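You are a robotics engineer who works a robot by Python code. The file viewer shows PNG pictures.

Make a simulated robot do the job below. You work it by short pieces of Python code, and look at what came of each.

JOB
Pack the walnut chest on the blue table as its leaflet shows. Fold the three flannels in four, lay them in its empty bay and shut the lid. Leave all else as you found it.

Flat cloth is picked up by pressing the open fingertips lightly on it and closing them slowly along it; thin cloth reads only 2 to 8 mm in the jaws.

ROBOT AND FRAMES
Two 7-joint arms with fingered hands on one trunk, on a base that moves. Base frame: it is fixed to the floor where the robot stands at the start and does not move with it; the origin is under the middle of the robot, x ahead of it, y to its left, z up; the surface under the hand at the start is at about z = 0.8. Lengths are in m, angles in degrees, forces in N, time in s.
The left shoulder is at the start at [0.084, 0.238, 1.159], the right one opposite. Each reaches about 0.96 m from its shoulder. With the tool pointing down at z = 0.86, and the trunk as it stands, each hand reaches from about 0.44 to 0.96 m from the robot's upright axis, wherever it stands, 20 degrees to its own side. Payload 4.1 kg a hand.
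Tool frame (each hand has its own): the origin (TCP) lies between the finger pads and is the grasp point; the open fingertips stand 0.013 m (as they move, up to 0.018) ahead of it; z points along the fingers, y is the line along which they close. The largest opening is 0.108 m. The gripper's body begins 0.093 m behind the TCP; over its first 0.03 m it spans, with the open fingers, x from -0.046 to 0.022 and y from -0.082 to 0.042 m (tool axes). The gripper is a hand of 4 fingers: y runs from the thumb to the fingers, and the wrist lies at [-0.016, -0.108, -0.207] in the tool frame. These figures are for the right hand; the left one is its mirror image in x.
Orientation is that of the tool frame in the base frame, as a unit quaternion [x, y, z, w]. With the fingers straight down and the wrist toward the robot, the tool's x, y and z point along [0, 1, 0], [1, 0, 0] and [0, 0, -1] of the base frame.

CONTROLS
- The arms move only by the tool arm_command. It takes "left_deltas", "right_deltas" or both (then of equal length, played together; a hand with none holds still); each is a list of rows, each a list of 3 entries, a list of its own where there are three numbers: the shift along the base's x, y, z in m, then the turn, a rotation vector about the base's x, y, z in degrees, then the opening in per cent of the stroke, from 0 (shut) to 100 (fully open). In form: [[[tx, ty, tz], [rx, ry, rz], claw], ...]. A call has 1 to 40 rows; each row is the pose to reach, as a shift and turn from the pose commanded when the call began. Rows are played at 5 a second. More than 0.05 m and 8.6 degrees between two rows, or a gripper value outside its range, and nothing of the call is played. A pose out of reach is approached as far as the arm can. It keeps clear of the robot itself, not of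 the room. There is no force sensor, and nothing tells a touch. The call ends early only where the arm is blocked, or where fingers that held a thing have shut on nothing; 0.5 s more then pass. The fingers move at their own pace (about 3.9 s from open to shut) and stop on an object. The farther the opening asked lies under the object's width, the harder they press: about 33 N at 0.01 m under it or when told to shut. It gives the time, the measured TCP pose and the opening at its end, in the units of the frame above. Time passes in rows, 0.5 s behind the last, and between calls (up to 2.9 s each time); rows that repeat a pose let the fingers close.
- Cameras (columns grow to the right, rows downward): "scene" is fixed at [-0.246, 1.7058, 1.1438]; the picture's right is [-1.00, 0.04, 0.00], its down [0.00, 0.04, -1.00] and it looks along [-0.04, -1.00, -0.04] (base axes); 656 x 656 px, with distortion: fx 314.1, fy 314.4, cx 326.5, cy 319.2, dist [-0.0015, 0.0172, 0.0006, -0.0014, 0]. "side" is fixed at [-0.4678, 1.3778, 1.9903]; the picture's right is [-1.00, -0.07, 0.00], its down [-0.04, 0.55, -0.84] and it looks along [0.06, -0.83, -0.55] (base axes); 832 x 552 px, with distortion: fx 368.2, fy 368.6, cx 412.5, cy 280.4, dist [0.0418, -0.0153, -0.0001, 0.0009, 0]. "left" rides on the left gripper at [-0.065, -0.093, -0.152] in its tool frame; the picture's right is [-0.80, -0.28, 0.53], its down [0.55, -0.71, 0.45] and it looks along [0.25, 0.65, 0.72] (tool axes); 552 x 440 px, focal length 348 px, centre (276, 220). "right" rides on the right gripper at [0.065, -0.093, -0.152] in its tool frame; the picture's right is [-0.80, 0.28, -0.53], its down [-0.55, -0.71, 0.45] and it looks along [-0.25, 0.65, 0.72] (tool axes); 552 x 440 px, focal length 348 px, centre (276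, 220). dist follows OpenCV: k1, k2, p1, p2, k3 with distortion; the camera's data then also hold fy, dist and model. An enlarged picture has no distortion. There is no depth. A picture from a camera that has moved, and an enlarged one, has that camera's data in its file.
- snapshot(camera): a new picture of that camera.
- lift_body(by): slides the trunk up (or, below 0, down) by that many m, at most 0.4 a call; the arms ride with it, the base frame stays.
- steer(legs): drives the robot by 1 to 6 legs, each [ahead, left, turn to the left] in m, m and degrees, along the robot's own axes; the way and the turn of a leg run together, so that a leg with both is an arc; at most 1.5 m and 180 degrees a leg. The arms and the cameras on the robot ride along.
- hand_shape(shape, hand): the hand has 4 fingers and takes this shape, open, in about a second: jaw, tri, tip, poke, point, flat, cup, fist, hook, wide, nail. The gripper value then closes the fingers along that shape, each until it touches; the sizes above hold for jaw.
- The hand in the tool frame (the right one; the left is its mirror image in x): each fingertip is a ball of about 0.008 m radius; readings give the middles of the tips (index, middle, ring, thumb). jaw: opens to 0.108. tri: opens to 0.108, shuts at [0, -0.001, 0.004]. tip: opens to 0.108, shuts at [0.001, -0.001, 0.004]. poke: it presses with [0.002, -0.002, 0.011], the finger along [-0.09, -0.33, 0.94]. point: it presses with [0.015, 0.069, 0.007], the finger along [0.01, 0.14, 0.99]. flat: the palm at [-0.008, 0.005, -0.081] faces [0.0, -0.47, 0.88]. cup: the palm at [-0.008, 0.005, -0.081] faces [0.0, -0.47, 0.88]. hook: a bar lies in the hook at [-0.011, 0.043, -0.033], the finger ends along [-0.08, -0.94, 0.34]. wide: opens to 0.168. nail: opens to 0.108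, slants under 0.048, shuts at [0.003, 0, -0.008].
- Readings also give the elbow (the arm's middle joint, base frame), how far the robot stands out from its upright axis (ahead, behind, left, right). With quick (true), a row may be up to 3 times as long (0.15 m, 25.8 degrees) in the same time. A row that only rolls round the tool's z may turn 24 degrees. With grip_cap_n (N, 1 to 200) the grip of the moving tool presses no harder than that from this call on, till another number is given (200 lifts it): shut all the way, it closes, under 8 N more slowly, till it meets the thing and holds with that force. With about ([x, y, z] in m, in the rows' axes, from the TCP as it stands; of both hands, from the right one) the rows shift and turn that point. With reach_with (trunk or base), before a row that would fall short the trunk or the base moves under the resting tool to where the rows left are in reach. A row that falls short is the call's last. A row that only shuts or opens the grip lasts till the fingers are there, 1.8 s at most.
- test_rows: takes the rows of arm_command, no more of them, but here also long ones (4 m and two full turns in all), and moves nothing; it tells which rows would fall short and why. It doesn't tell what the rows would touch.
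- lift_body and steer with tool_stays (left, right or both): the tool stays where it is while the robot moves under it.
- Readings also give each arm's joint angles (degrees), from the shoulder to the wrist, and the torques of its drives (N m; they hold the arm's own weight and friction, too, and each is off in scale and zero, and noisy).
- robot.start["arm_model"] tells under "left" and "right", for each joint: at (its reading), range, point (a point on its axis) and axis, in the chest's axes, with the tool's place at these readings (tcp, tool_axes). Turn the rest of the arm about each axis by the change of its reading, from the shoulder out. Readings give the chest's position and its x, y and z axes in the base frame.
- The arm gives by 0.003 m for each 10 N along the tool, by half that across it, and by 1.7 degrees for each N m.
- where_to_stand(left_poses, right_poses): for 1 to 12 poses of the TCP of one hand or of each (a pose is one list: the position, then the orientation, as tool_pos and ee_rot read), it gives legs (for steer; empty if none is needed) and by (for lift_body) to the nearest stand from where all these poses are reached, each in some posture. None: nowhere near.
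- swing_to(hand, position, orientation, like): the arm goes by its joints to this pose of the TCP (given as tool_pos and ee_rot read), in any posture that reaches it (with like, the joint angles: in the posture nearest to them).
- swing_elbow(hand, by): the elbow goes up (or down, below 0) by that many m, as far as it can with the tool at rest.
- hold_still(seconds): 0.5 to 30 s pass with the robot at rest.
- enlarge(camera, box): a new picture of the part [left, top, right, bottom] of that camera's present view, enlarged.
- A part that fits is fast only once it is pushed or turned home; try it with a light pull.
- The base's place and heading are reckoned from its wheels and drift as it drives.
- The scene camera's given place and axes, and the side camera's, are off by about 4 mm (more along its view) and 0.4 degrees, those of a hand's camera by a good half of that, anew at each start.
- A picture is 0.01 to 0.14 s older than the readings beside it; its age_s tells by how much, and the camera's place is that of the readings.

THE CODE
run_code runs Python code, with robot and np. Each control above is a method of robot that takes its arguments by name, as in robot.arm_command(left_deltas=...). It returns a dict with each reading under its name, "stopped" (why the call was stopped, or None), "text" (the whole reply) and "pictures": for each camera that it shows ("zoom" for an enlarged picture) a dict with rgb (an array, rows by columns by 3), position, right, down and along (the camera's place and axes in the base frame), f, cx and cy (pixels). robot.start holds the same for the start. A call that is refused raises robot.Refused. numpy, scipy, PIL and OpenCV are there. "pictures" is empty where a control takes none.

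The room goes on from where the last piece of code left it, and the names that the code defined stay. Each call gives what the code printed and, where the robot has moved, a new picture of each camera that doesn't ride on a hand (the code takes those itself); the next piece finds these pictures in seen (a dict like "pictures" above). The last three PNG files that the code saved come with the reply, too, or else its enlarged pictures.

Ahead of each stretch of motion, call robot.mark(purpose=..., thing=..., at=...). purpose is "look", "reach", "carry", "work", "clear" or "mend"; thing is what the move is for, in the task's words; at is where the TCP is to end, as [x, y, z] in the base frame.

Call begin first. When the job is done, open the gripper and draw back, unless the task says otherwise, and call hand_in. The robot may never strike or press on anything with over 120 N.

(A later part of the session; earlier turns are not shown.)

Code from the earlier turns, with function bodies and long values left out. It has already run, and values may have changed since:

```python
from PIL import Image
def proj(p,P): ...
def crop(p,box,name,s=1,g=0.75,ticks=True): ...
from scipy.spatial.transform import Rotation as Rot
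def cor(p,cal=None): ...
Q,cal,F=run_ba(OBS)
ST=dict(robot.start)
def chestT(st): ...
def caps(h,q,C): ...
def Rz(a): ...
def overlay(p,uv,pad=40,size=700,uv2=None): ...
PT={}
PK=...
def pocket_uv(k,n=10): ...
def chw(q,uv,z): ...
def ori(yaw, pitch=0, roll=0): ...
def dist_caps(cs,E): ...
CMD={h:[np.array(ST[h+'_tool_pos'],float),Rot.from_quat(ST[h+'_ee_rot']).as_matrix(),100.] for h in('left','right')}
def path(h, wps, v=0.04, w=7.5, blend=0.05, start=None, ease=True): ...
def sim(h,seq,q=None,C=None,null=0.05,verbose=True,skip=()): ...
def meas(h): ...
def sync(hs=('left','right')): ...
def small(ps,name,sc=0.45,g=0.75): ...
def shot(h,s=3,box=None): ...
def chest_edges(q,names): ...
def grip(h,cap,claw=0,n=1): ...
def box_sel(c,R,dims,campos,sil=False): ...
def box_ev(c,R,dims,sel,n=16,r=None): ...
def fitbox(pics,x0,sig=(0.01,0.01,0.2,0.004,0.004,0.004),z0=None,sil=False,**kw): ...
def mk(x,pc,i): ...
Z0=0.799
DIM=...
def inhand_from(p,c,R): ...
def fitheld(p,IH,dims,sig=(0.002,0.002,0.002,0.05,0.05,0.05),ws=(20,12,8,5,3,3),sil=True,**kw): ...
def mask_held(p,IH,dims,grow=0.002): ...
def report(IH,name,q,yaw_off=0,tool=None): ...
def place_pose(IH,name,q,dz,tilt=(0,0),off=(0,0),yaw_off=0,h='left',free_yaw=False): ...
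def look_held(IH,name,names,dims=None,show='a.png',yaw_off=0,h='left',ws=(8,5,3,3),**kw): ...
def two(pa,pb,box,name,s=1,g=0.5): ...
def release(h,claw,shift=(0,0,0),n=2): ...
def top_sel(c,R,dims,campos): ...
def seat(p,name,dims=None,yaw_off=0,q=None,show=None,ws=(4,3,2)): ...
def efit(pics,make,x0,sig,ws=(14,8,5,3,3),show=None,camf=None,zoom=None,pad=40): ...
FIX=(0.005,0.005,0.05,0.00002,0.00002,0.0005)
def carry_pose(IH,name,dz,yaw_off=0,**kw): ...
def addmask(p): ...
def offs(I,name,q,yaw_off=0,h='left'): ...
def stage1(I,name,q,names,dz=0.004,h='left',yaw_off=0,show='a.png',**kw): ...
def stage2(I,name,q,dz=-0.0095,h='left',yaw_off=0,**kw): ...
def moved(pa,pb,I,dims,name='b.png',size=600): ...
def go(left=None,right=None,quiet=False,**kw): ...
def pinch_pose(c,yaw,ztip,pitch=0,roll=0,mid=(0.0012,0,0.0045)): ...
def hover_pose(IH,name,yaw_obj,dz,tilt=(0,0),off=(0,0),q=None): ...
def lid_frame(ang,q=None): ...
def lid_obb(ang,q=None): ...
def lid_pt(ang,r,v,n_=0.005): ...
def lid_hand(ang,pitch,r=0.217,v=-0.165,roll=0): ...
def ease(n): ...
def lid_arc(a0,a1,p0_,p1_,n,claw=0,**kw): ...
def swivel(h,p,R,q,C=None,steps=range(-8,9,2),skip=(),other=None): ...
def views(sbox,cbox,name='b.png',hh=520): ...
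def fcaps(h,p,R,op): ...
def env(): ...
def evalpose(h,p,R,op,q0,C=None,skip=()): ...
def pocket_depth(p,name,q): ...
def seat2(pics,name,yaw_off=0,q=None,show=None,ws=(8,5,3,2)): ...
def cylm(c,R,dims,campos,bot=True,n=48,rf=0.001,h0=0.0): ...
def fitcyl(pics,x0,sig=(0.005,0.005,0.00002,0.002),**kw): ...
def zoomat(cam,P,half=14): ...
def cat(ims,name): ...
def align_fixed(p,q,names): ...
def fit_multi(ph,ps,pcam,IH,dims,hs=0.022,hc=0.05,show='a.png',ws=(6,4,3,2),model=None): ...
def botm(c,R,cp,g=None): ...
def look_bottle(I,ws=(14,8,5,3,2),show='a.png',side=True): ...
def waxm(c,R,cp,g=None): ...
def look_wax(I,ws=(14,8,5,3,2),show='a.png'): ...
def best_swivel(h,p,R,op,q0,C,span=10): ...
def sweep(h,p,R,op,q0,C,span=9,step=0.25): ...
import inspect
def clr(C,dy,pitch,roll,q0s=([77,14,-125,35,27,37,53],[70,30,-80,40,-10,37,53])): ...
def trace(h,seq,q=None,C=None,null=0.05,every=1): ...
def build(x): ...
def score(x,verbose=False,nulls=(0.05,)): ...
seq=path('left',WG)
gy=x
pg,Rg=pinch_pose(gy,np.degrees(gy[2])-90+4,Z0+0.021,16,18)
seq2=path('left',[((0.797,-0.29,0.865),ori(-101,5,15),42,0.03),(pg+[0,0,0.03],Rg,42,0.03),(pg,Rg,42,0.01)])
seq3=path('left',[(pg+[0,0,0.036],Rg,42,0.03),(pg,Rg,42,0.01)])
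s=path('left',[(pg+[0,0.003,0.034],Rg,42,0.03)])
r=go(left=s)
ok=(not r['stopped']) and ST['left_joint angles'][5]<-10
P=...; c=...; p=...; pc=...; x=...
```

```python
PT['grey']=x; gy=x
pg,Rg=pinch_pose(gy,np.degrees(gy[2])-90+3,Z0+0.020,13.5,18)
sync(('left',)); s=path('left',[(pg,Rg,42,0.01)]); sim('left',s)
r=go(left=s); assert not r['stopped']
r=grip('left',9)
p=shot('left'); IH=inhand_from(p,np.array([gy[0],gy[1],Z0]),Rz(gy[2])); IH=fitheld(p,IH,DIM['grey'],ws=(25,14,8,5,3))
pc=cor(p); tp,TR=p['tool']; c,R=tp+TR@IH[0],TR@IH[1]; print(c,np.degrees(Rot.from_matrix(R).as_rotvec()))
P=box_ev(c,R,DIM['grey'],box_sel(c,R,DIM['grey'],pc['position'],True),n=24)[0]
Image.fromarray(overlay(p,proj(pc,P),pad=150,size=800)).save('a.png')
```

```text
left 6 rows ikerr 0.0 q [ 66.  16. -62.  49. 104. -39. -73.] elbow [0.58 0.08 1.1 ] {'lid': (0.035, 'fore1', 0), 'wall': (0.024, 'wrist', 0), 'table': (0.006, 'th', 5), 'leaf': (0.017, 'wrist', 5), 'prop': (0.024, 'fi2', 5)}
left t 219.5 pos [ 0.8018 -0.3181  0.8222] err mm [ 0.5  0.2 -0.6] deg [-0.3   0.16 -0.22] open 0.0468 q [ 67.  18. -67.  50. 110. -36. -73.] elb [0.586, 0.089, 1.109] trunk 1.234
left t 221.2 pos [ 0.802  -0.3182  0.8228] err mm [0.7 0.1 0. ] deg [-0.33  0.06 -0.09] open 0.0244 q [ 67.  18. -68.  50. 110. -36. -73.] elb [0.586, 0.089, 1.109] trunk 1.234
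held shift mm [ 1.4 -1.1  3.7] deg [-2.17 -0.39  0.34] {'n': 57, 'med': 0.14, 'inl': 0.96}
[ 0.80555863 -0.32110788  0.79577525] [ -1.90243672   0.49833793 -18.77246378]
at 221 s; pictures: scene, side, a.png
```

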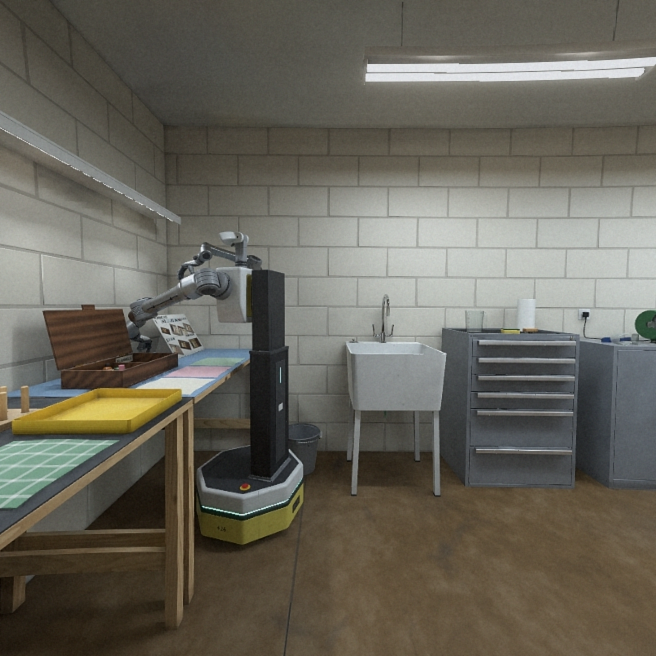

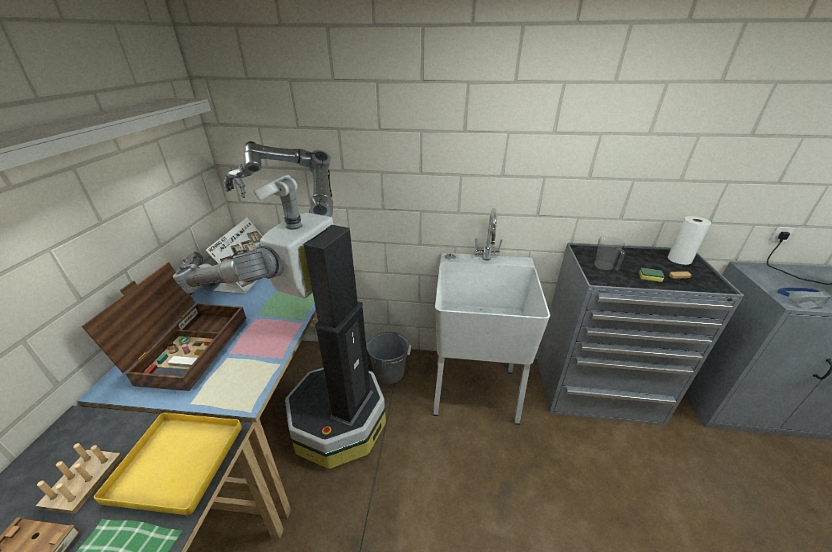

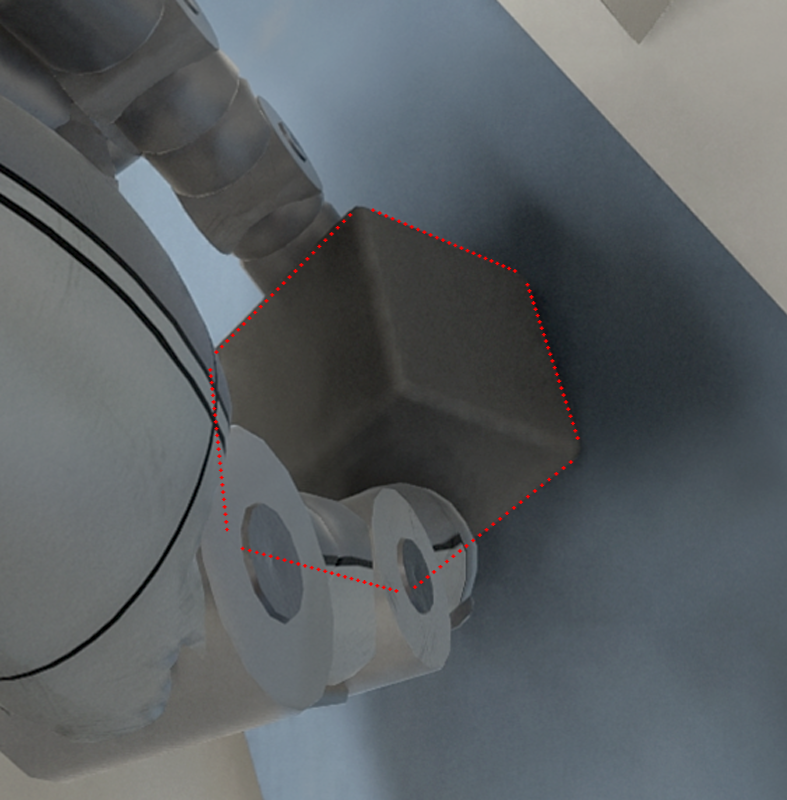

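```python
x=fitbox([p],gy,sig=FIX,sil=True,ws=(14,8,5,3))
IHa=inhand_from(p,np.array([x[0],x[1],Z0]),Rz(x[2])); print(IHa[0]*1000, IH[0]*1000)
IHb=fitheld(p,IHa,DIM['grey'],sig=(0.001,0.001,0.0002,0.05,0.05,0.05),ws=(5,3,3)); c,R=tp+TR@IHb[0],TR@IHb[1]; print(c,np.degrees(Rot.from_matrix(R).as_rotvec()))
print(np.array(ST['left_fingertips']), (np.array(ST['left_fingertips'])-[x[0],x[1],Z0])@Rz(x[2]))
IH=IHb
ph,Rh=hover_pose(IH,'grey',0,0.045)
print(ph)
WB=[(pg+[0,0.003,0.036],Rg,None,0.015),((0.785,-0.225,0.876),ori(-92,-2,14),None,0.03),((0.695,-0.155,0.90),ori(-88,-2,12),None,0.03),((0.655,-0.075,0.925),ori(-87,4,14),None),(np.r_[ph[:2]+[0,-0.03],0.925],Rh,None),(ph,Rh,None,0.02)]
sq=path('left',WB); trace('left',[(a,b,24) for a,b,c in sq])
```

```text
xy [ 0.8045 -0.317 ] yaw -16.84 dims [0.036  0.03   0.0298] {'n': 31, 'med': 0.36, 'inl': 0.84}
[-5.38022355 -7.35386601 22.16139581] [-4.38723644 -4.60733614 26.66423159]
held shift mm [ 0.2 -0.2  0. ] deg [ 0.01 -1.66 -0.03] {'n': 55, 'med': 0.19, 'inl': 0.93}
[ 0.80415674 -0.31659725  0.79897317] [  0.30304694   1.60012089 -17.18996398]
[[-0.0001  0.0178  0.0041]
 [ 0.0092 -0.0041 -0.0563]
 [ 0.0271 -0.0066 -0.0651]
 [ 0.0008 -0.0228  0.0025]] [[-0.86705985  0.08729882 -0.7949    ]
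 [-0.85181395  0.06903239 -0.8553    ]
 [-0.83395734  0.0718255  -0.8641    ]
 [-0.85443604  0.04870077 -0.7965    ]]
[0.59520439 0.18408298 0.88717467]
0 [ 0.801 -0.318  0.827] [ 67.  17. -66.  50. 109. -37. -73.] fore [-0.45  0.87  0.18] j7 [0.01 0.8  0.6 ] elb [0.59 0.08 1.11] 0.016 ('wrist', 'leaf') 0.0
1 [ 0.801 -0.317  0.837] [ 67.  18. -66.  52. 107. -37. -70.] fore [-0.44  0.89  0.16] j7 [0.01 0.8  0.6 ] elb [0.59 0.09 1.11] 0.016 ('wrist', 'leaf') 0.0
2 [ 0.801 -0.314  0.85 ] [ 68.  20. -67.  56. 105. -36. -66.] fore [-0.4   0.9   0.15] j7 [0.   0.79 0.61] elb [0.59 0.1  1.12] 0.017 ('wrist', 'leaf') 0.0
3 [ 0.799 -0.3    0.86 ] [ 69.  25. -73.  64. 100. -33. -54.] fore [-0.32  0.93  0.18] j7 [-0.03  0.77  0.64] elb [0.6  0.12 1.13] 0.026 ('wrist', 'leaf') 0.0
4 [ 0.794 -0.275  0.866] [ 72.  29. -81.  73.  90. -29. -35.] fore [-0.22  0.94  0.26] j7 [-0.08  0.71  0.7 ] elb [0.61 0.15 1.16] 0.04 ('fi2', 'prop') 0.0
5 [ 0.789 -0.247  0.872] [ 74.  33. -86.  80.  79. -30. -17.] fore [-0.15  0.94  0.32] j7 [-0.14  0.64  0.75] elb [0.62 0.17 1.18] 0.045 ('wrist', 'lid') 0.0
6 [ 0.777 -0.224  0.877] [ 74.  37. -87.  86.  71. -34.  -5.] fore [-0.09  0.94  0.33] j7 [-0.17  0.6   0.79] elb [0.62 0.19 1.18] 0.035 ('wrist', 'lid') 0.0
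7 [ 0.758 -0.204  0.883] [ 73.  40. -87.  93.  65. -36.   3.] fore [-0.03  0.95  0.32] j7 [-0.18  0.58  0.8 ] elb [0.62 0.21 1.19] 0.027 ('wrist', 'lid') 0.0
8 [ 0.736 -0.187  0.889] [ 72.  43. -86. 100.  60. -38.   9.] fore [0.02 0.95 0.3 ] j7 [-0.18  0.57  0.8 ] elb [0.62 0.23 1.18] 0.021 ('palm1', 'leaf') 0.0
9 [ 0.714 -0.169  0.895] [ 70.  47. -85. 106.  55. -41.  13.] fore [0.07 0.96 0.28] j7 [-0.19  0.57  0.8 ] elb [0.62 0.26 1.18] 0.029 ('palm1', 'leaf') 0.0
10 [ 0.694 -0.146  0.903] [ 67.  51. -83. 113.  51. -42.  17.] fore [0.11 0.96 0.27] j7 [-0.19  0.58  0.79] elb [0.61 0.29 1.18] 0.048 ('fi2', 'leaf') 0.0
11 [ 0.676 -0.117  0.912] [ 64.  56. -82. 119.  47. -42.  20.] fore [0.13 0.96 0.25] j7 [-0.2   0.61  0.77] elb [0.6  0.33 1.18] 0.06 ('th2', 'lid') 0.0
12 [ 0.661 -0.083  0.92 ] [ 60.  62. -81. 125.  42. -39.  21.] fore [0.12 0.96 0.25] j7 [-0.21  0.64  0.74] elb [0.58 0.37 1.18] 0.043 ('th', 'rightw') 0.0
13 [ 0.648 -0.048  0.925] [ 56.  68. -80. 130.  39. -36.  20.] fore [0.1  0.96 0.27] j7 [-0.22  0.66  0.72] elb [0.55 0.41 1.19] 0.039 ('th', 'rightw') 0.0
14 [ 0.638 -0.011  0.925] [ 52.  74. -79. 133.  36. -31.  19.] fore [0.05 0.95 0.32] j7 [-0.22  0.69  0.7 ] elb [0.53 0.44 1.2 ] 0.04 ('fi', 'rightw') 0.0
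15 [0.629 0.026 0.925] [ 48.  81. -79. 135.  34. -24.  17.] fore [-0.01  0.93  0.38] j7 [-0.22  0.71  0.67] elb [0.5  0.47 1.22] 0.048 ('fi', 'rightw') 0.0
16 [0.619 0.064 0.925] [ 44.  87. -79. 136.  30. -17.  15.] fore [-0.08  0.89  0.45] j7 [-0.22  0.73  0.65] elb [0.47 0.5  1.24] 0.074 ('fi', 'rightw') 0.0
17 [0.609 0.101 0.925] [ 38.  93. -78. 136.  26.  -8.  15.] fore [-0.14  0.83  0.54] j7 [-0.21  0.75  0.63] elb [0.44 0.52 1.26] 0.06 ('th', 'div') 0.0
18 [0.601 0.135 0.923] [ 29.  98. -73. 135.  21.   0.  16.] fore [-0.21  0.77  0.61] j7 [-0.21  0.77  0.61] elb [0.41 0.54 1.27] 0.056 ('th', 'div') 0.0
19 [0.596 0.159 0.915] [ 18.  99. -64. 133.  19.   5.  15.] fore [-0.25  0.72  0.65] j7 [-0.21  0.78  0.59] elb [0.39 0.54 1.28] 0.053 ('fi', 'div') 0.0
20 [0.595 0.173 0.902] [ 12.  99. -61. 130.  18.   7.  14.] fore [-0.27  0.69  0.67] j7 [-0.21  0.78  0.59] elb [0.39 0.55 1.27] 0.04 ('fi', 'div') 0.0
21 [0.595 0.181 0.891] [ 10.  98. -60. 129.  18.   9.  13.] fore [-0.28  0.68  0.68] j7 [-0.21  0.78  0.59] elb [0.38 0.55 1.27] 0.031 ('fi', 'div') 0.0
22 [0.595 0.184 0.887] [  9.  98. -59. 128.  17.   9.  13.] fore [-0.28  0.67  0.69] j7 [-0.21  0.78  0.59] elb [0.38 0.55 1.26] 0.028 ('fi', 'div') 0.0
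at 221 s; pictures: none, as the robot has not moved
```

```python
print({k:np.round(v,4) for k,v in PK.items()}); print(DIM)
def partsE():
    E={}
    for k in PK:
        if k=='grey': continue
        d=DIM[k]; c=chw(Q,np.array(PK[k][:2]),0.8078)[0]
        if len(d)==3: hs=np.array([PK[k][2]/2-0.001,PK[k][3]/2-0.001,d[2]/2])
        else: hs=np.array([PK[k][2]/2 if False else d[0]/2,d[0]/2,d[1]/2])
        E[k]=(c+[0,0,hs[2]],Rz(Q['yaw']),hs)
    return E
EP=partsE(); print({k:v[2].round(4) for k,v in EP.items()})
for tilt in[(0,0),(0,-4),(0,4)]:
  for dz in(0.003,-0.004,-0.007):
    pp,RR=hover_pose(IH,'grey',0,dz,tilt=tilt)
    for op in(0.0244,0.034):
        cs=fcaps('left',pp,RR,op); d=sorted(dist_caps(cs,{**EP,'div':env()['div'],'ins':(np.array([0.6,0.2,0.8]),np.eye(3),np.array([0.2,0.2,0.0184]))}))[:3]
        print(tilt,dz,op,[(round(float(a),4),b,c) for a,b,c in d])
```

```text
{'red': array([0.0818, 0.1703, 0.0245, 0.0625]), 'teal': array([0.0788, 0.1001, 0.0185, 0.0465]), 'black': array([-0.0195,  0.1753,  0.1528,  0.0525]), 'white': array([-0.0295,  0.1052,  0.1328,  0.0425]), 'brass': array([-0.0626,  0.0452,  0.0525,  0.0246]), 'grey': array([-0.0076, -0.012 ,  0.0386,  0.0326]), 'orange': array([-0.0707, -0.0119,  0.0606,  0.0166]), 'bottle': array([0.0707, 0.0421, 0.0182]), 'pink': array([0.0055, 0.0451, 0.0122]), 'wax': array([ 0.0556, -0.014 ,  0.0232])}
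{'black': (0.15, 0.05, 0.028), 'white': (0.13, 0.04, 0.028), 'teal': (0.044, 0.016, 0.03), 'red': (0.06, 0.022, 0.028), 'brass': (0.05, 0.022, 0.026), 'grey': (0.036, 0.03, 0.03), 'orange': (0.058, 0.014, 0.034), 'pink': (0.011, 0.0515), 'bottle': (0.017, 0.058), 'wax': (0.022, np.float64(0.027561004709695736))}
{'red': array([0.0112, 0.0303, 0.014 ]), 'teal': array([0.0082, 0.0222, 0.015 ]), 'black': array([0.0754, 0.0253, 0.014 ]), 'white': array([0.0654, 0.0202, 0.014 ]), 'brass': array([0.0253, 0.0113, 0.013 ]), 'orange': array([0.0293, 0.0073, 0.017 ]), 'bottle': array([0.0085, 0.0085, 0.029 ]), 'pink': array([0.0055, 0.0055, 0.0258]), 'wax': array([0.011 , 0.011 , 0.0138])}
(0, 0) 0.003 0.0244 [(0.0052, 'fi', 'div'), (0.0093, 'th2', 'pink'), (0.0119, 'th', 'ins')]
(0, 0) 0.003 0.034 [(0.0011, 'fi', 'div'), (0.0071, 'th2', 'pink'), (0.0096, 'th', 'pink')]
(0, 0) -0.004 0.0244 [(0.0038, 'fi', 'div'), (0.0049, 'th', 'ins'), (0.0088, 'th2', 'pink')]
(0, 0) -0.004 0.034 [(0.0001, 'fi', 'div'), (0.0038, 'th', 'ins'), (0.0068, 'th2', 'pink')]
(0, 0) -0.007 0.0244 [(0.0019, 'th', 'ins'), (0.0027, 'fi', 'div'), (0.0077, 'fi', 'ins')]
(0, 0) -0.007 0.034 [(-0.0, 'fi', 'div'), (0.0008, 'th', 'ins'), (0.0068, 'th2', 'pink')]
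(0, -4) 0.003 0.0244 [(0.002, 'fi', 'div'), (0.0119, 'th2', 'pink'), (0.013, 'th', 'ins')]
(0, -4) 0.003 0.034 [(-0.0011, 'fi', 'div'), (0.0092, 'th2', 'pink'), (0.0117, 'th', 'pink')]
(0, -4) -0.004 0.0244 [(0.0002, 'fi', 'div'), (0.006, 'th', 'ins'), (0.0091, 'fi', 'ins')]
(0, -4) -0.004 0.034 [(-0.0026, 'fi', 'div'), (0.0052, 'th', 'ins'), (0.0087, 'th2', 'pink')]
(0, -4) -0.007 0.0244 [(-0.0008, 'fi', 'div'), (0.003, 'th', 'ins'), (0.0061, 'fi', 'ins')]
(0, -4) -0.007 0.034 [(-0.0038, 'fi', 'div'), (0.0022, 'th', 'ins'), (0.0068, 'fi', 'ins')]
(0, 4) 0.003 0.0244 [(0.0071, 'th2', 'pink'), (0.0075, 'fi', 'div'), (0.0102, 'th', 'pink')]
(0, 4) 0.003 0.034 [(0.0035, 'fi', 'div'), (0.0053, 'th2', 'pink'), (0.0079, 'th', 'pink')]
(0, 4) -0.004 0.0244 [(0.0036, 'th', 'ins'), (0.0065, 'fi', 'div'), (0.0069, 'th2', 'pink')]
(0, 4) -0.004 0.034 [(0.0022, 'th', 'ins'), (0.003, 'fi', 'div'), (0.0052, 'th2', 'pink')]
(0, 4) -0.007 0.0244 [(0.0006, 'th', 'ins'), (0.0063, 'fi', 'div'), (0.0069, 'th2', 'pink')]
(0, 4) -0.007 0.034 [(-0.0008, 'th', 'ins'), (0.0028, 'fi', 'div'), (0.0052, 'th2', 'pink')]
at 221 s; pictures: none, as the robot has not moved
```

```python
ph,Rh=hover_pose(IH,'grey',0,0.028)
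WB=[(pg+[0,0.004,0.036],ori(-103,15,18),None,0.015),((0.785,-0.225,0.876),ori(-92,-2,14),None,0.03),((0.695,-0.155,0.90),ori(-88,-2,12),None,0.03),((0.655,-0.075,0.925),ori(-87,4,14),None),(np.r_[ph[:2]+[0,-0.025],0.925],Rh,None),(ph+[0,0,0.015],Rh,None,0.02),(ph,Rh,None,0.012)]
sq=path('left',WB); sim('left',[(a,b,24) for a,b,c in sq])
robot.mark(purpose='carry',thing='grey cube',at=hover_pose(IH,'grey',0,-0.007)[0].round(3).tolist())
r=go(left=sq); assert not r['stopped']
p,I,q=look_held(IH,'grey',['grey'],ws=(25,14,8,5,3),sig=(0.001,0.001,0.0005,0.08,0.08,0.08))
```

```text
left 24 rows ikerr 0.0 q [  9.  95. -60. 126.  17.   9.  12.] elbow [0.38 0.55 1.25] {'rightw': (0.039, 'th', 13), 'div': (0.014, 'fi', 23), 'lid': (0.027, 'wrist', 7), 'wall': (0.025, 'wrist', 1), 'table': (0.012, 'th', 0), 'leaf': (0.017, 'wrist', 0), 'prop': (0.026, 'fi2', 0)}
left t 227.2 pos [0.5953 0.1845 0.8703] err mm [0.1 0.4 0.1] deg [0.03 0.13 0.07] open 0.0221 q [  7.  96. -58. 127.  14.   9.  15.] elb [0.381, 0.553, 1.245] trunk 1.232
held shift mm [-0.4 -0.2 -0.1] deg [-0.2   0.62  0.31] {'n': 52, 'med': 0.31, 'inl': 0.96}
chest [0.6051 0.1971] -2.85 zi 0.8185 {'n': 30, 'med': 0.11, 'inl': 1.0}
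bottom centre off pocket (u,v) mm [0.44 1.21] above insert mm 28.0 yaw -0.07 tilt(u,v) [-0.56  0.08]
at 227 s; pictures: scene, side, a.png
```

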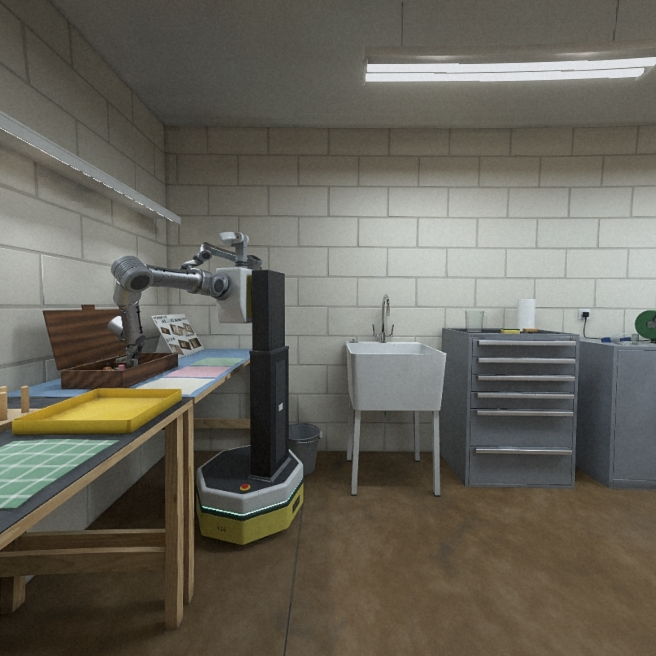

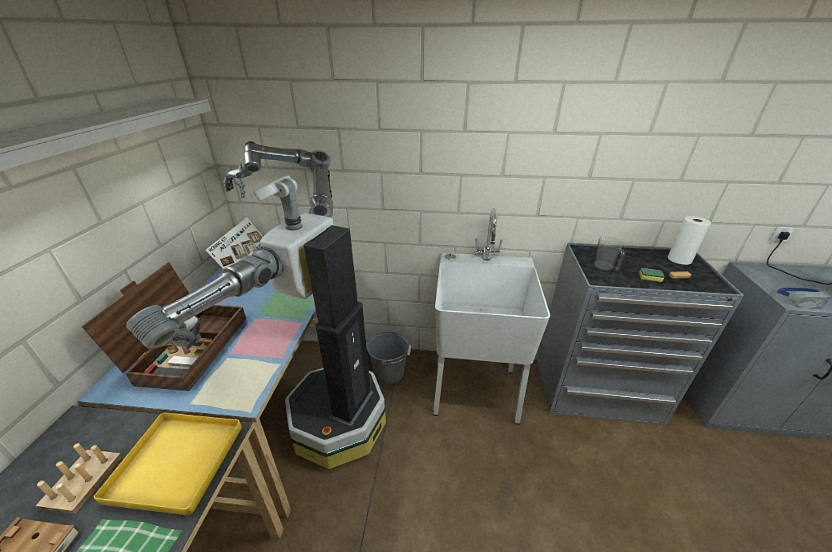

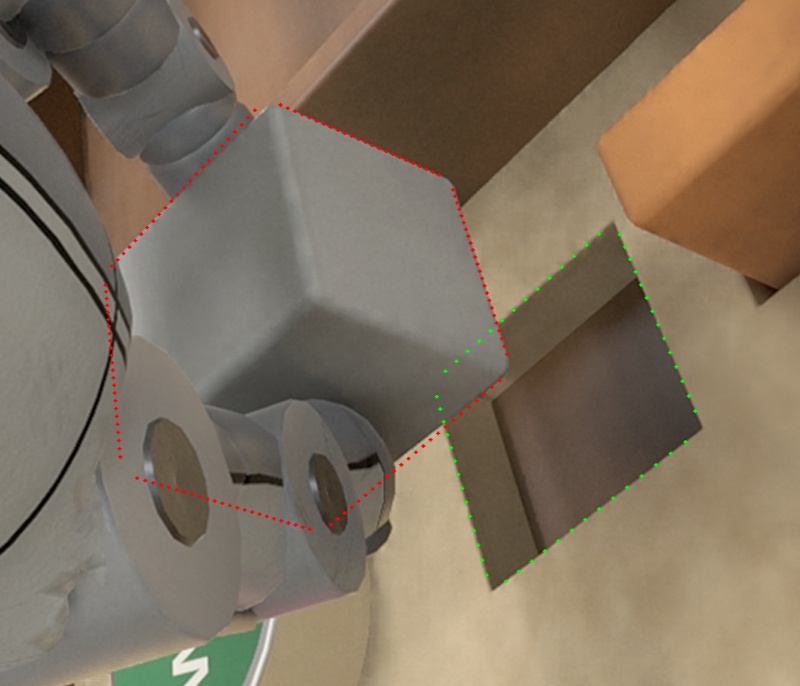

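```python
I2=fitheld(p,I,DIM['grey'],sig=(0.002,0.002,0.001,0.08,0.08,0.08),ws=(8,5,3,3),sil=False); report(I2,'grey',q,0,meas('left'))
p,I,q=stage1(I,'grey',q,['grey'],dz=0.003)
```

```text
held shift mm [-0.4 -1.1 -1.6] deg [-0.32 -0.31  0.72] {'n': 66, 'med': 0.16, 'inl': 1.0}
bottom centre off pocket (u,v) mm [-0.47  2.58] above insert mm 29.0 yaw -0.9 tilt(u,v) [-0.43  0.13]
held shift mm [1.3 2.7 4.9] deg [-1.76  0.9   0.28] {'n': 57, 'med': 0.08, 'inl': 1.0}
chest [0.6056 0.1973] -2.71 zi 0.8184 {'n': 15, 'med': 0.04, 'inl': 1.0}
bottom centre off pocket (u,v) mm [ 2.75 -4.37] above insert mm -0.7 yaw -0.82 tilt(u,v) [-1.56  1.69]
at 228 s; pictures: scene, side, a.png
```

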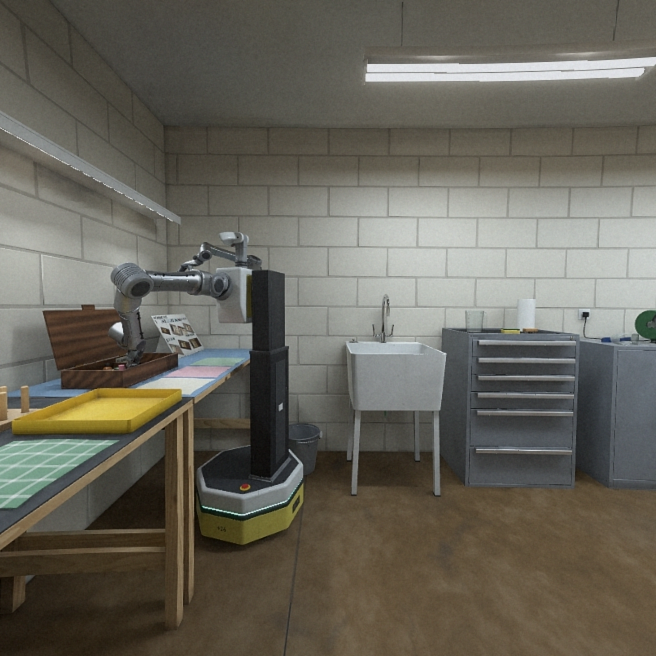

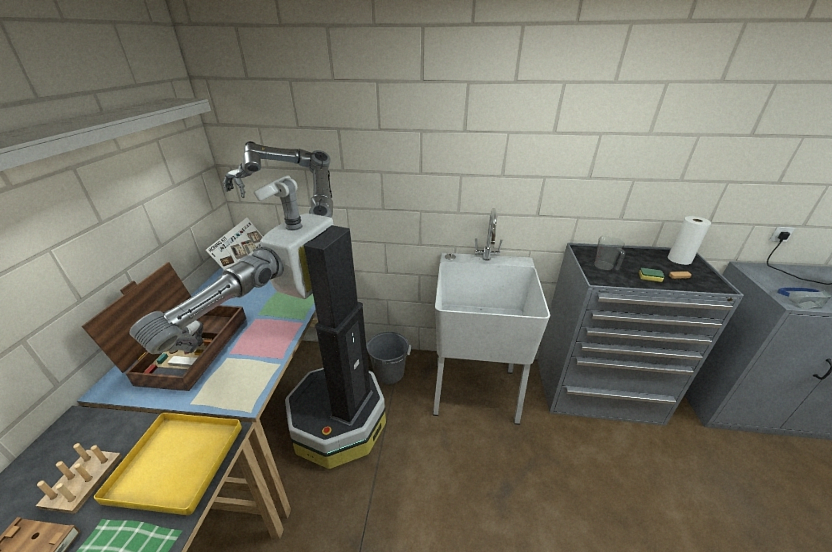

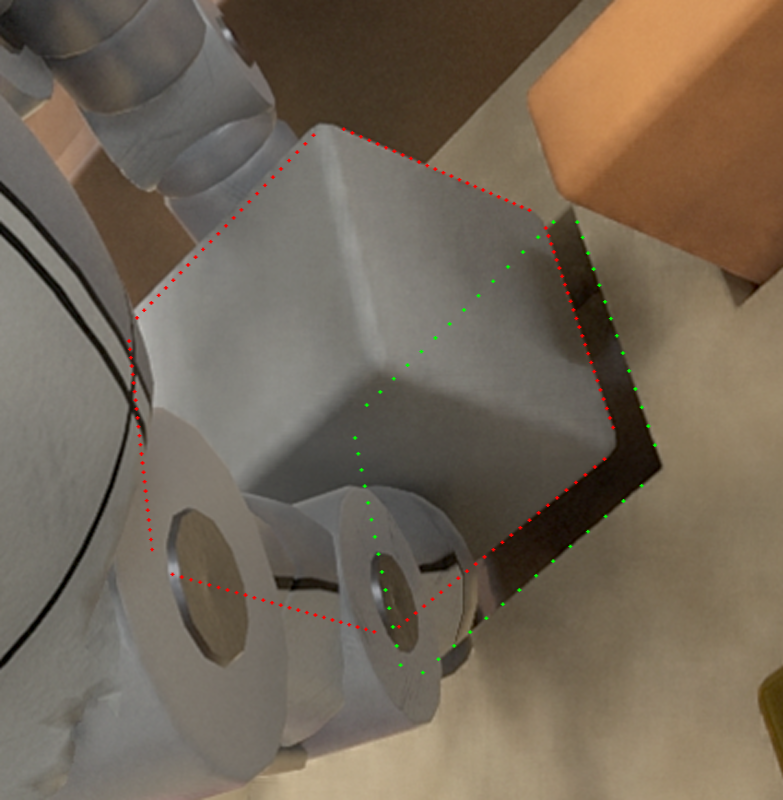

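```python
print(np.array(ST['left_fingertips']),ST['left_opening'])
for dims,sil in((DIM['grey'],True),(DIM['grey'],False),((0.0353,0.0293,0.0297),True),((0.0353,0.0293,0.0297),False)):
    I3=fitheld(p,IH,dims,sig=(0.001,0.001,0.00003,0.03,0.03,0.03),ws=(10,6,4,3),sil=sil); report(I3,'grey',q,0,meas('left')); 
    print('  centre at pinch',(I3[0]+I3[1][:,2]*0.020)*1000)
report(I3,'grey',Q,0,meas('left'))
pc=cor(p); tp,TR=p['tool']; c,R=tp+TR@I3[0],TR@I3[1]
P=box_ev(c,R,dims,box_sel(c,R,dims,pc['position'],False),n=24)[0]
Image.fromarray(overlay(p,proj(pc,P),pad=70,size=800,uv2=proj(pc,chw(q,pocket_uv(PK['grey'],14)[0],q['zi'])))).save('a.png')
```

```text
[[ 0.0006  0.0172  0.0046]
 [ 0.0092 -0.0027 -0.0628]
 [ 0.0274 -0.0047 -0.0705]
 [ 0.0008 -0.0228  0.0025]] 0.0232
held shift mm [-0.   0.1  0. ] deg [ 1.03  0.03 -0.69] {'n': 52, 'med': 0.1, 'inl': 0.9}
bottom centre off pocket (u,v) mm [-0.46  0.07] above insert mm 2.8 yaw 0.98 tilt(u,v) [ 0.3  -0.76]
  centre at pinch [ 0.87840308 -3.00274364  3.66931362]
held shift mm [-0.   0.1  0. ] deg [-1.88 -0.22  0.14] {'n': 69, 'med': 0.22, 'inl': 0.87}
bottom centre off pocket (u,v) mm [-0.35 -0.97] above insert mm 2.7 yaw -0.81 tilt(u,v) [0.24 1.69]
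  centre at pinch [ 0.93087789 -2.85047961  3.82583448]
held shift mm [-0.6  0.1  0. ] deg [-2.07  1.56  0.61] {'n': 60, 'med': 0.21, 'inl': 0.92}
bottom centre off pocket (u,v) mm [-0.17 -1.12] above insert mm 2.6 yaw -0.88 tilt(u,v) [-1.6  1.8]
  centre at pinch [ 0.45001778 -2.74523571  3.80479777]
held shift mm [-0.3  0.2 -0. ] deg [-2.41 -0.41  1.81] {'n': 72, 'med': 0.42, 'inl': 0.88}
bottom centre off pocket (u,v) mm [-0.5  -1.13] above insert mm 2.7 yaw -2.56 tilt(u,v) [0.06 1.62]
  centre at pinch [ 0.69652523 -2.67338654  3.85204326]
bottom centre off pocket (u,v) mm [-0.61 -1.55] above insert mm 2.7 yaw -2.49 tilt(u,v) [0.05 1.62]
at 228 s; pictures: a.png
```

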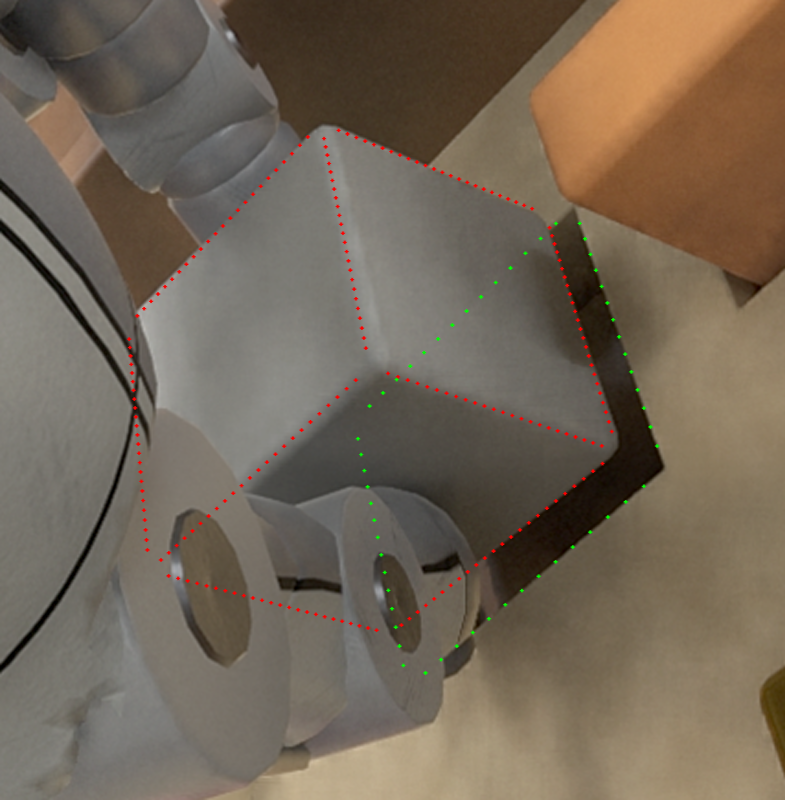

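```python
I=fitheld(p,IH,DIM['grey'],sig=(0.001,0.001,0.00003,0.03,0.03,0.03),ws=(10,6,4,3),sil=False)
pb=p
r=stage2(I,'grey',q,dz=-0.0062,off=(0,-0.0002))
p=shot('left'); I4=fitheld(p,I,DIM['grey'],sig=(0.001,0.001,0.001,0.05,0.05,0.05),ws=(14,8,4,3),sil=False); report(I4,'grey',q,0,meas('left'))
pc=cor(p); tp,TR=p['tool']; c,R=tp+TR@I[0],TR@I[1]
P=box_ev(c,R,DIM['grey'],box_sel(c,R,DIM['grey'],pc['position'],False),n=24)[0]
Image.fromarray(overlay(p,proj(pc,P),pad=70,size=800,uv2=proj(pc,chw(q,pocket_uv(PK['grey'],14)[0],q['zi'])))).save('a.png')
```

```text
held shift mm [-0.   0.1  0. ] deg [-1.88 -0.22  0.14] {'n': 69, 'med': 0.22, 'inl': 0.87}
left t 229.6 pos [0.5953 0.1833 0.8386] err mm [ 0.2 -0.2  2.6] deg [ 0.19  0.46 -0.15] open 0.0232 q [  8.  91. -61. 124.  12.   6.  14.] elb [0.386, 0.551, 1.218] trunk 1.232
held shift mm [0.7 0.4 0.8] deg [-0.76  0.73  0.42] {'n': 79, 'med': 0.24, 'inl': 0.96}
bottom centre off pocket (u,v) mm [ 1.29 -1.08] above insert mm -4.0 yaw -0.64 tilt(u,v) [-0.36  0.42]
at 230 s; pictures: scene, side, a.png
```

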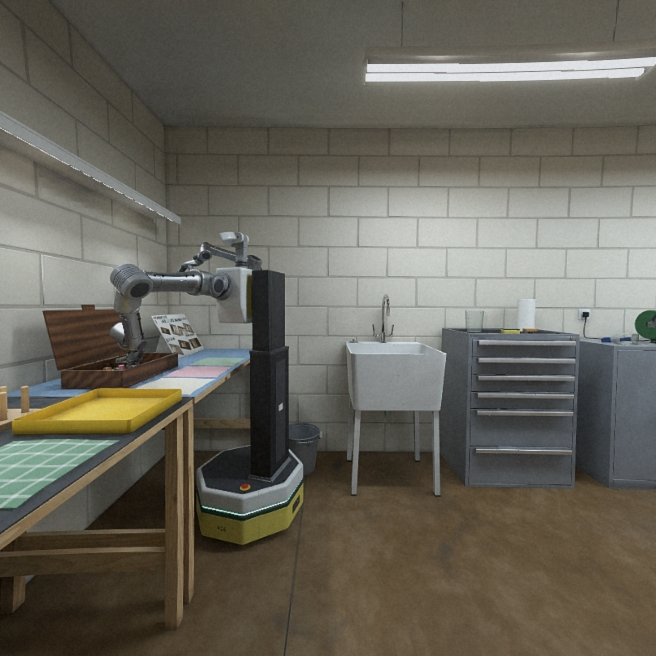

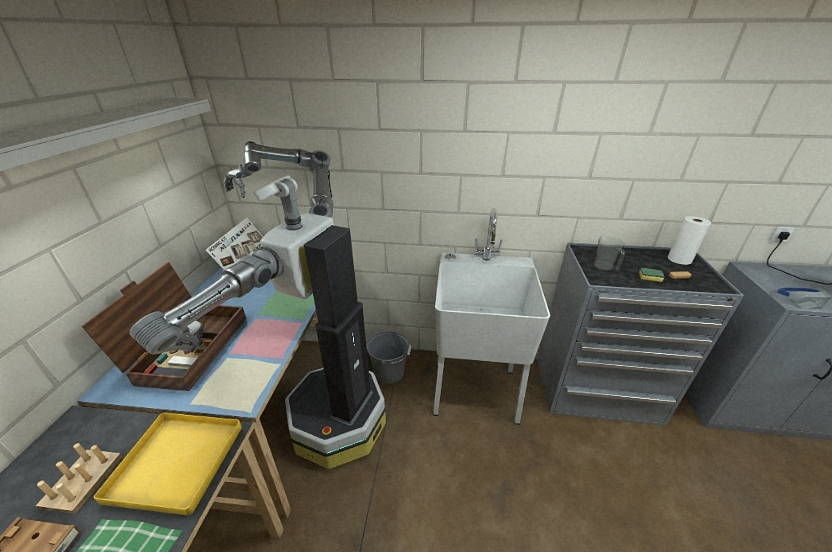

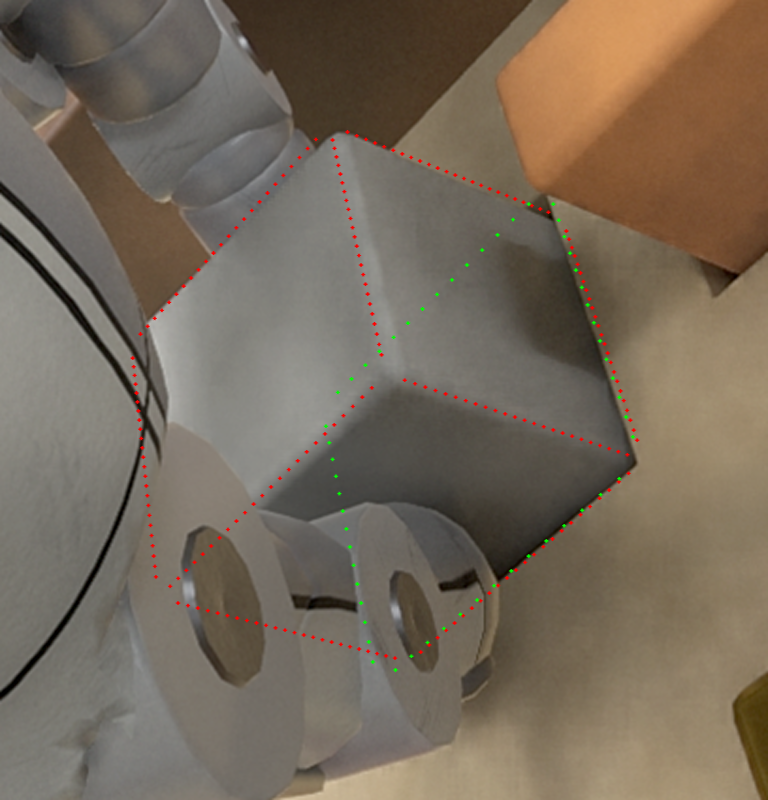

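```python
print(p['tool'][0],CMD['left'][0]); print(np.array(ST['left_fingertips'])); print(ST['left_joint torques'])
EP['pink']=(EP['pink'][0],EP['pink'][1],np.array([0.011,0.011,0.0258])); EP['wax']=(EP['wax'][0],EP['wax'][1],np.array([0.022,0.022,0.0138])); EP['bottle']=(EP['bottle'][0],EP['bottle'][1],np.array([0.017,0.017,0.029]))
tp,TR=meas('left'); cs=fcaps('left',tp,TR,0.024); cs.update(caps('left',np.radians(ST['left_joint angles']),chestT(ST)))
print([(round(float(a),4),b,c) for a,b,c in sorted(dist_caps(cs,{**EP,**env()}))[:8]])
views([160,320,220,370],[105,335,165,385],'a.png'); small([p],'b.png',0.6)
```

```text
[0.5953 0.1833 0.8386] [0.59507641 0.18351857 0.83599504]
[[ 0.0001  0.0177  0.0039]
 [ 0.0092 -0.0027 -0.0628]
 [ 0.0274 -0.0047 -0.0705]
 [ 0.0008 -0.0228  0.0025]]
[4.61, 15.08, 4.96, 0.06, -0.17, 0.4, 0.18]
[(0.0023, 'th2', 'pink'), (0.0024, 'fi', 'div'), (0.0058, 'th', 'pink'), (0.0171, 'fi2', 'div'), (0.0191, 'fm', 'div'), (0.021, 'th3', 'pink'), (0.0216, 'th2', 'brass'), (0.0231, 'fi', 'orange')]
at 230 s; pictures: a.png, b.png
```

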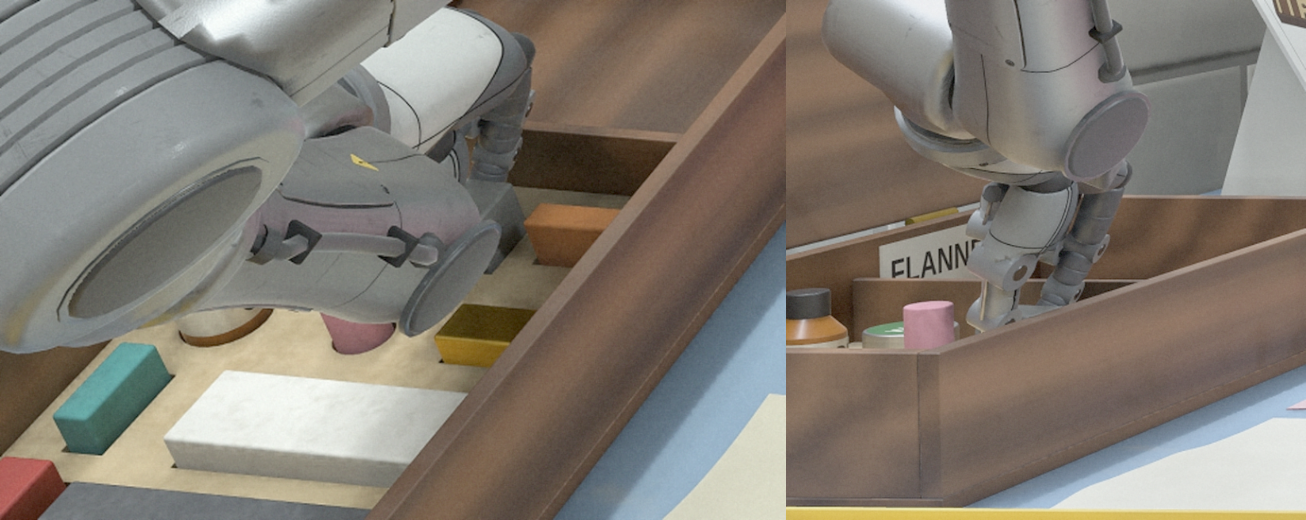

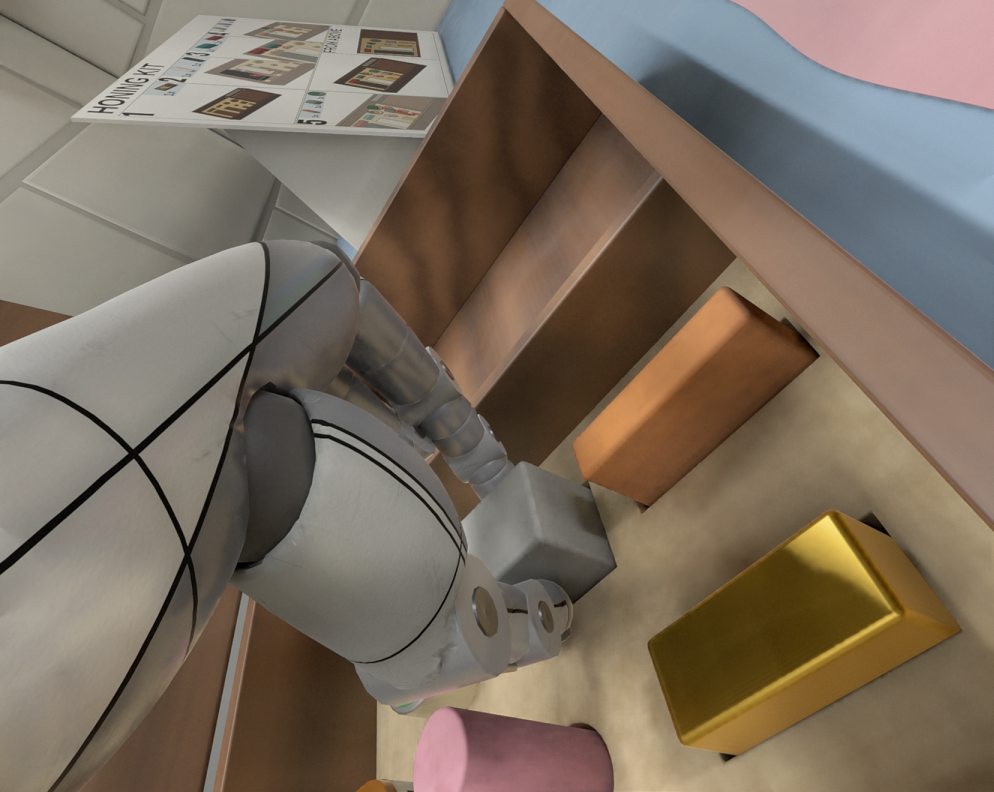

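```python
s=robot.snapshot(camera='left'); print(s['text'][:900]); pl=s['pictures']['left']; print(pl['position'], meas('left')[0]+meas('left')[1]@np.array([-0.065,-0.093,-0.152]), CMD['left'][0]+CMD['left'][1]@np.array([-0.065,-0.093,-0.152]))
print(pb['position'],pb['tool'][0]+pb['tool'][1]@np.array([-0.065,-0.093,-0.152]))
crop(p,[600,600,1000,900],'a.png',2.5)
```

```text
taken
[0.4924 0.306  0.9384] [0.49144871 0.3061165  0.93914361] [0.49010267 0.30640044 0.93528532]
[0.4932 0.3104 0.9407] [0.49212255 0.31072284 0.9411753 ]
at 230 s; pictures: a.png
```

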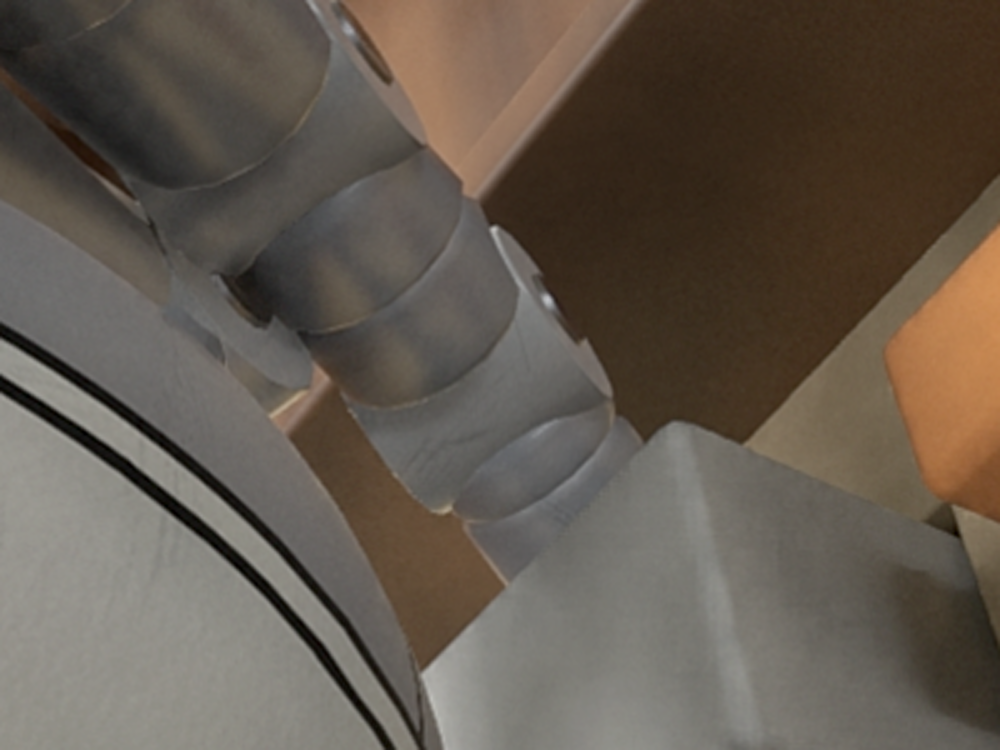

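```python
p0,R0,_=CMD['left']
robot.mark(purpose='clear',thing='grey cube',at=[0.575,0.195,0.93])
sq=release('left',29,(0,0.0022,0.002),3)
sq+=path('left',[(sq[-1][0]+[-0.001,0.0005,0.035],R0,32,0.015),((0.575,0.195,0.93),ori(-70,10,14),40,0.03)],start=sq[-1])
sim('left',sq)
r=go(left=sq)
p=shot('left'); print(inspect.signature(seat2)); small([p],'a.png',0.6)
print(ST['trunk travel left (down, up)'],ST['stands out'])
```

```text
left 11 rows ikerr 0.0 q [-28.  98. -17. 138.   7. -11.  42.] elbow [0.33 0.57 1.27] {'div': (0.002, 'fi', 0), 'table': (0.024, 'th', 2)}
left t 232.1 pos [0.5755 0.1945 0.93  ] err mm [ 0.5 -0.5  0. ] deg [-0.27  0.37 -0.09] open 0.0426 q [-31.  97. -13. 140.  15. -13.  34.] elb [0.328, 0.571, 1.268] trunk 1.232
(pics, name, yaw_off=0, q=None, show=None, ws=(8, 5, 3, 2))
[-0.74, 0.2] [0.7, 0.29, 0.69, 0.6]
at 232 s; pictures: scene, side, a.png
```

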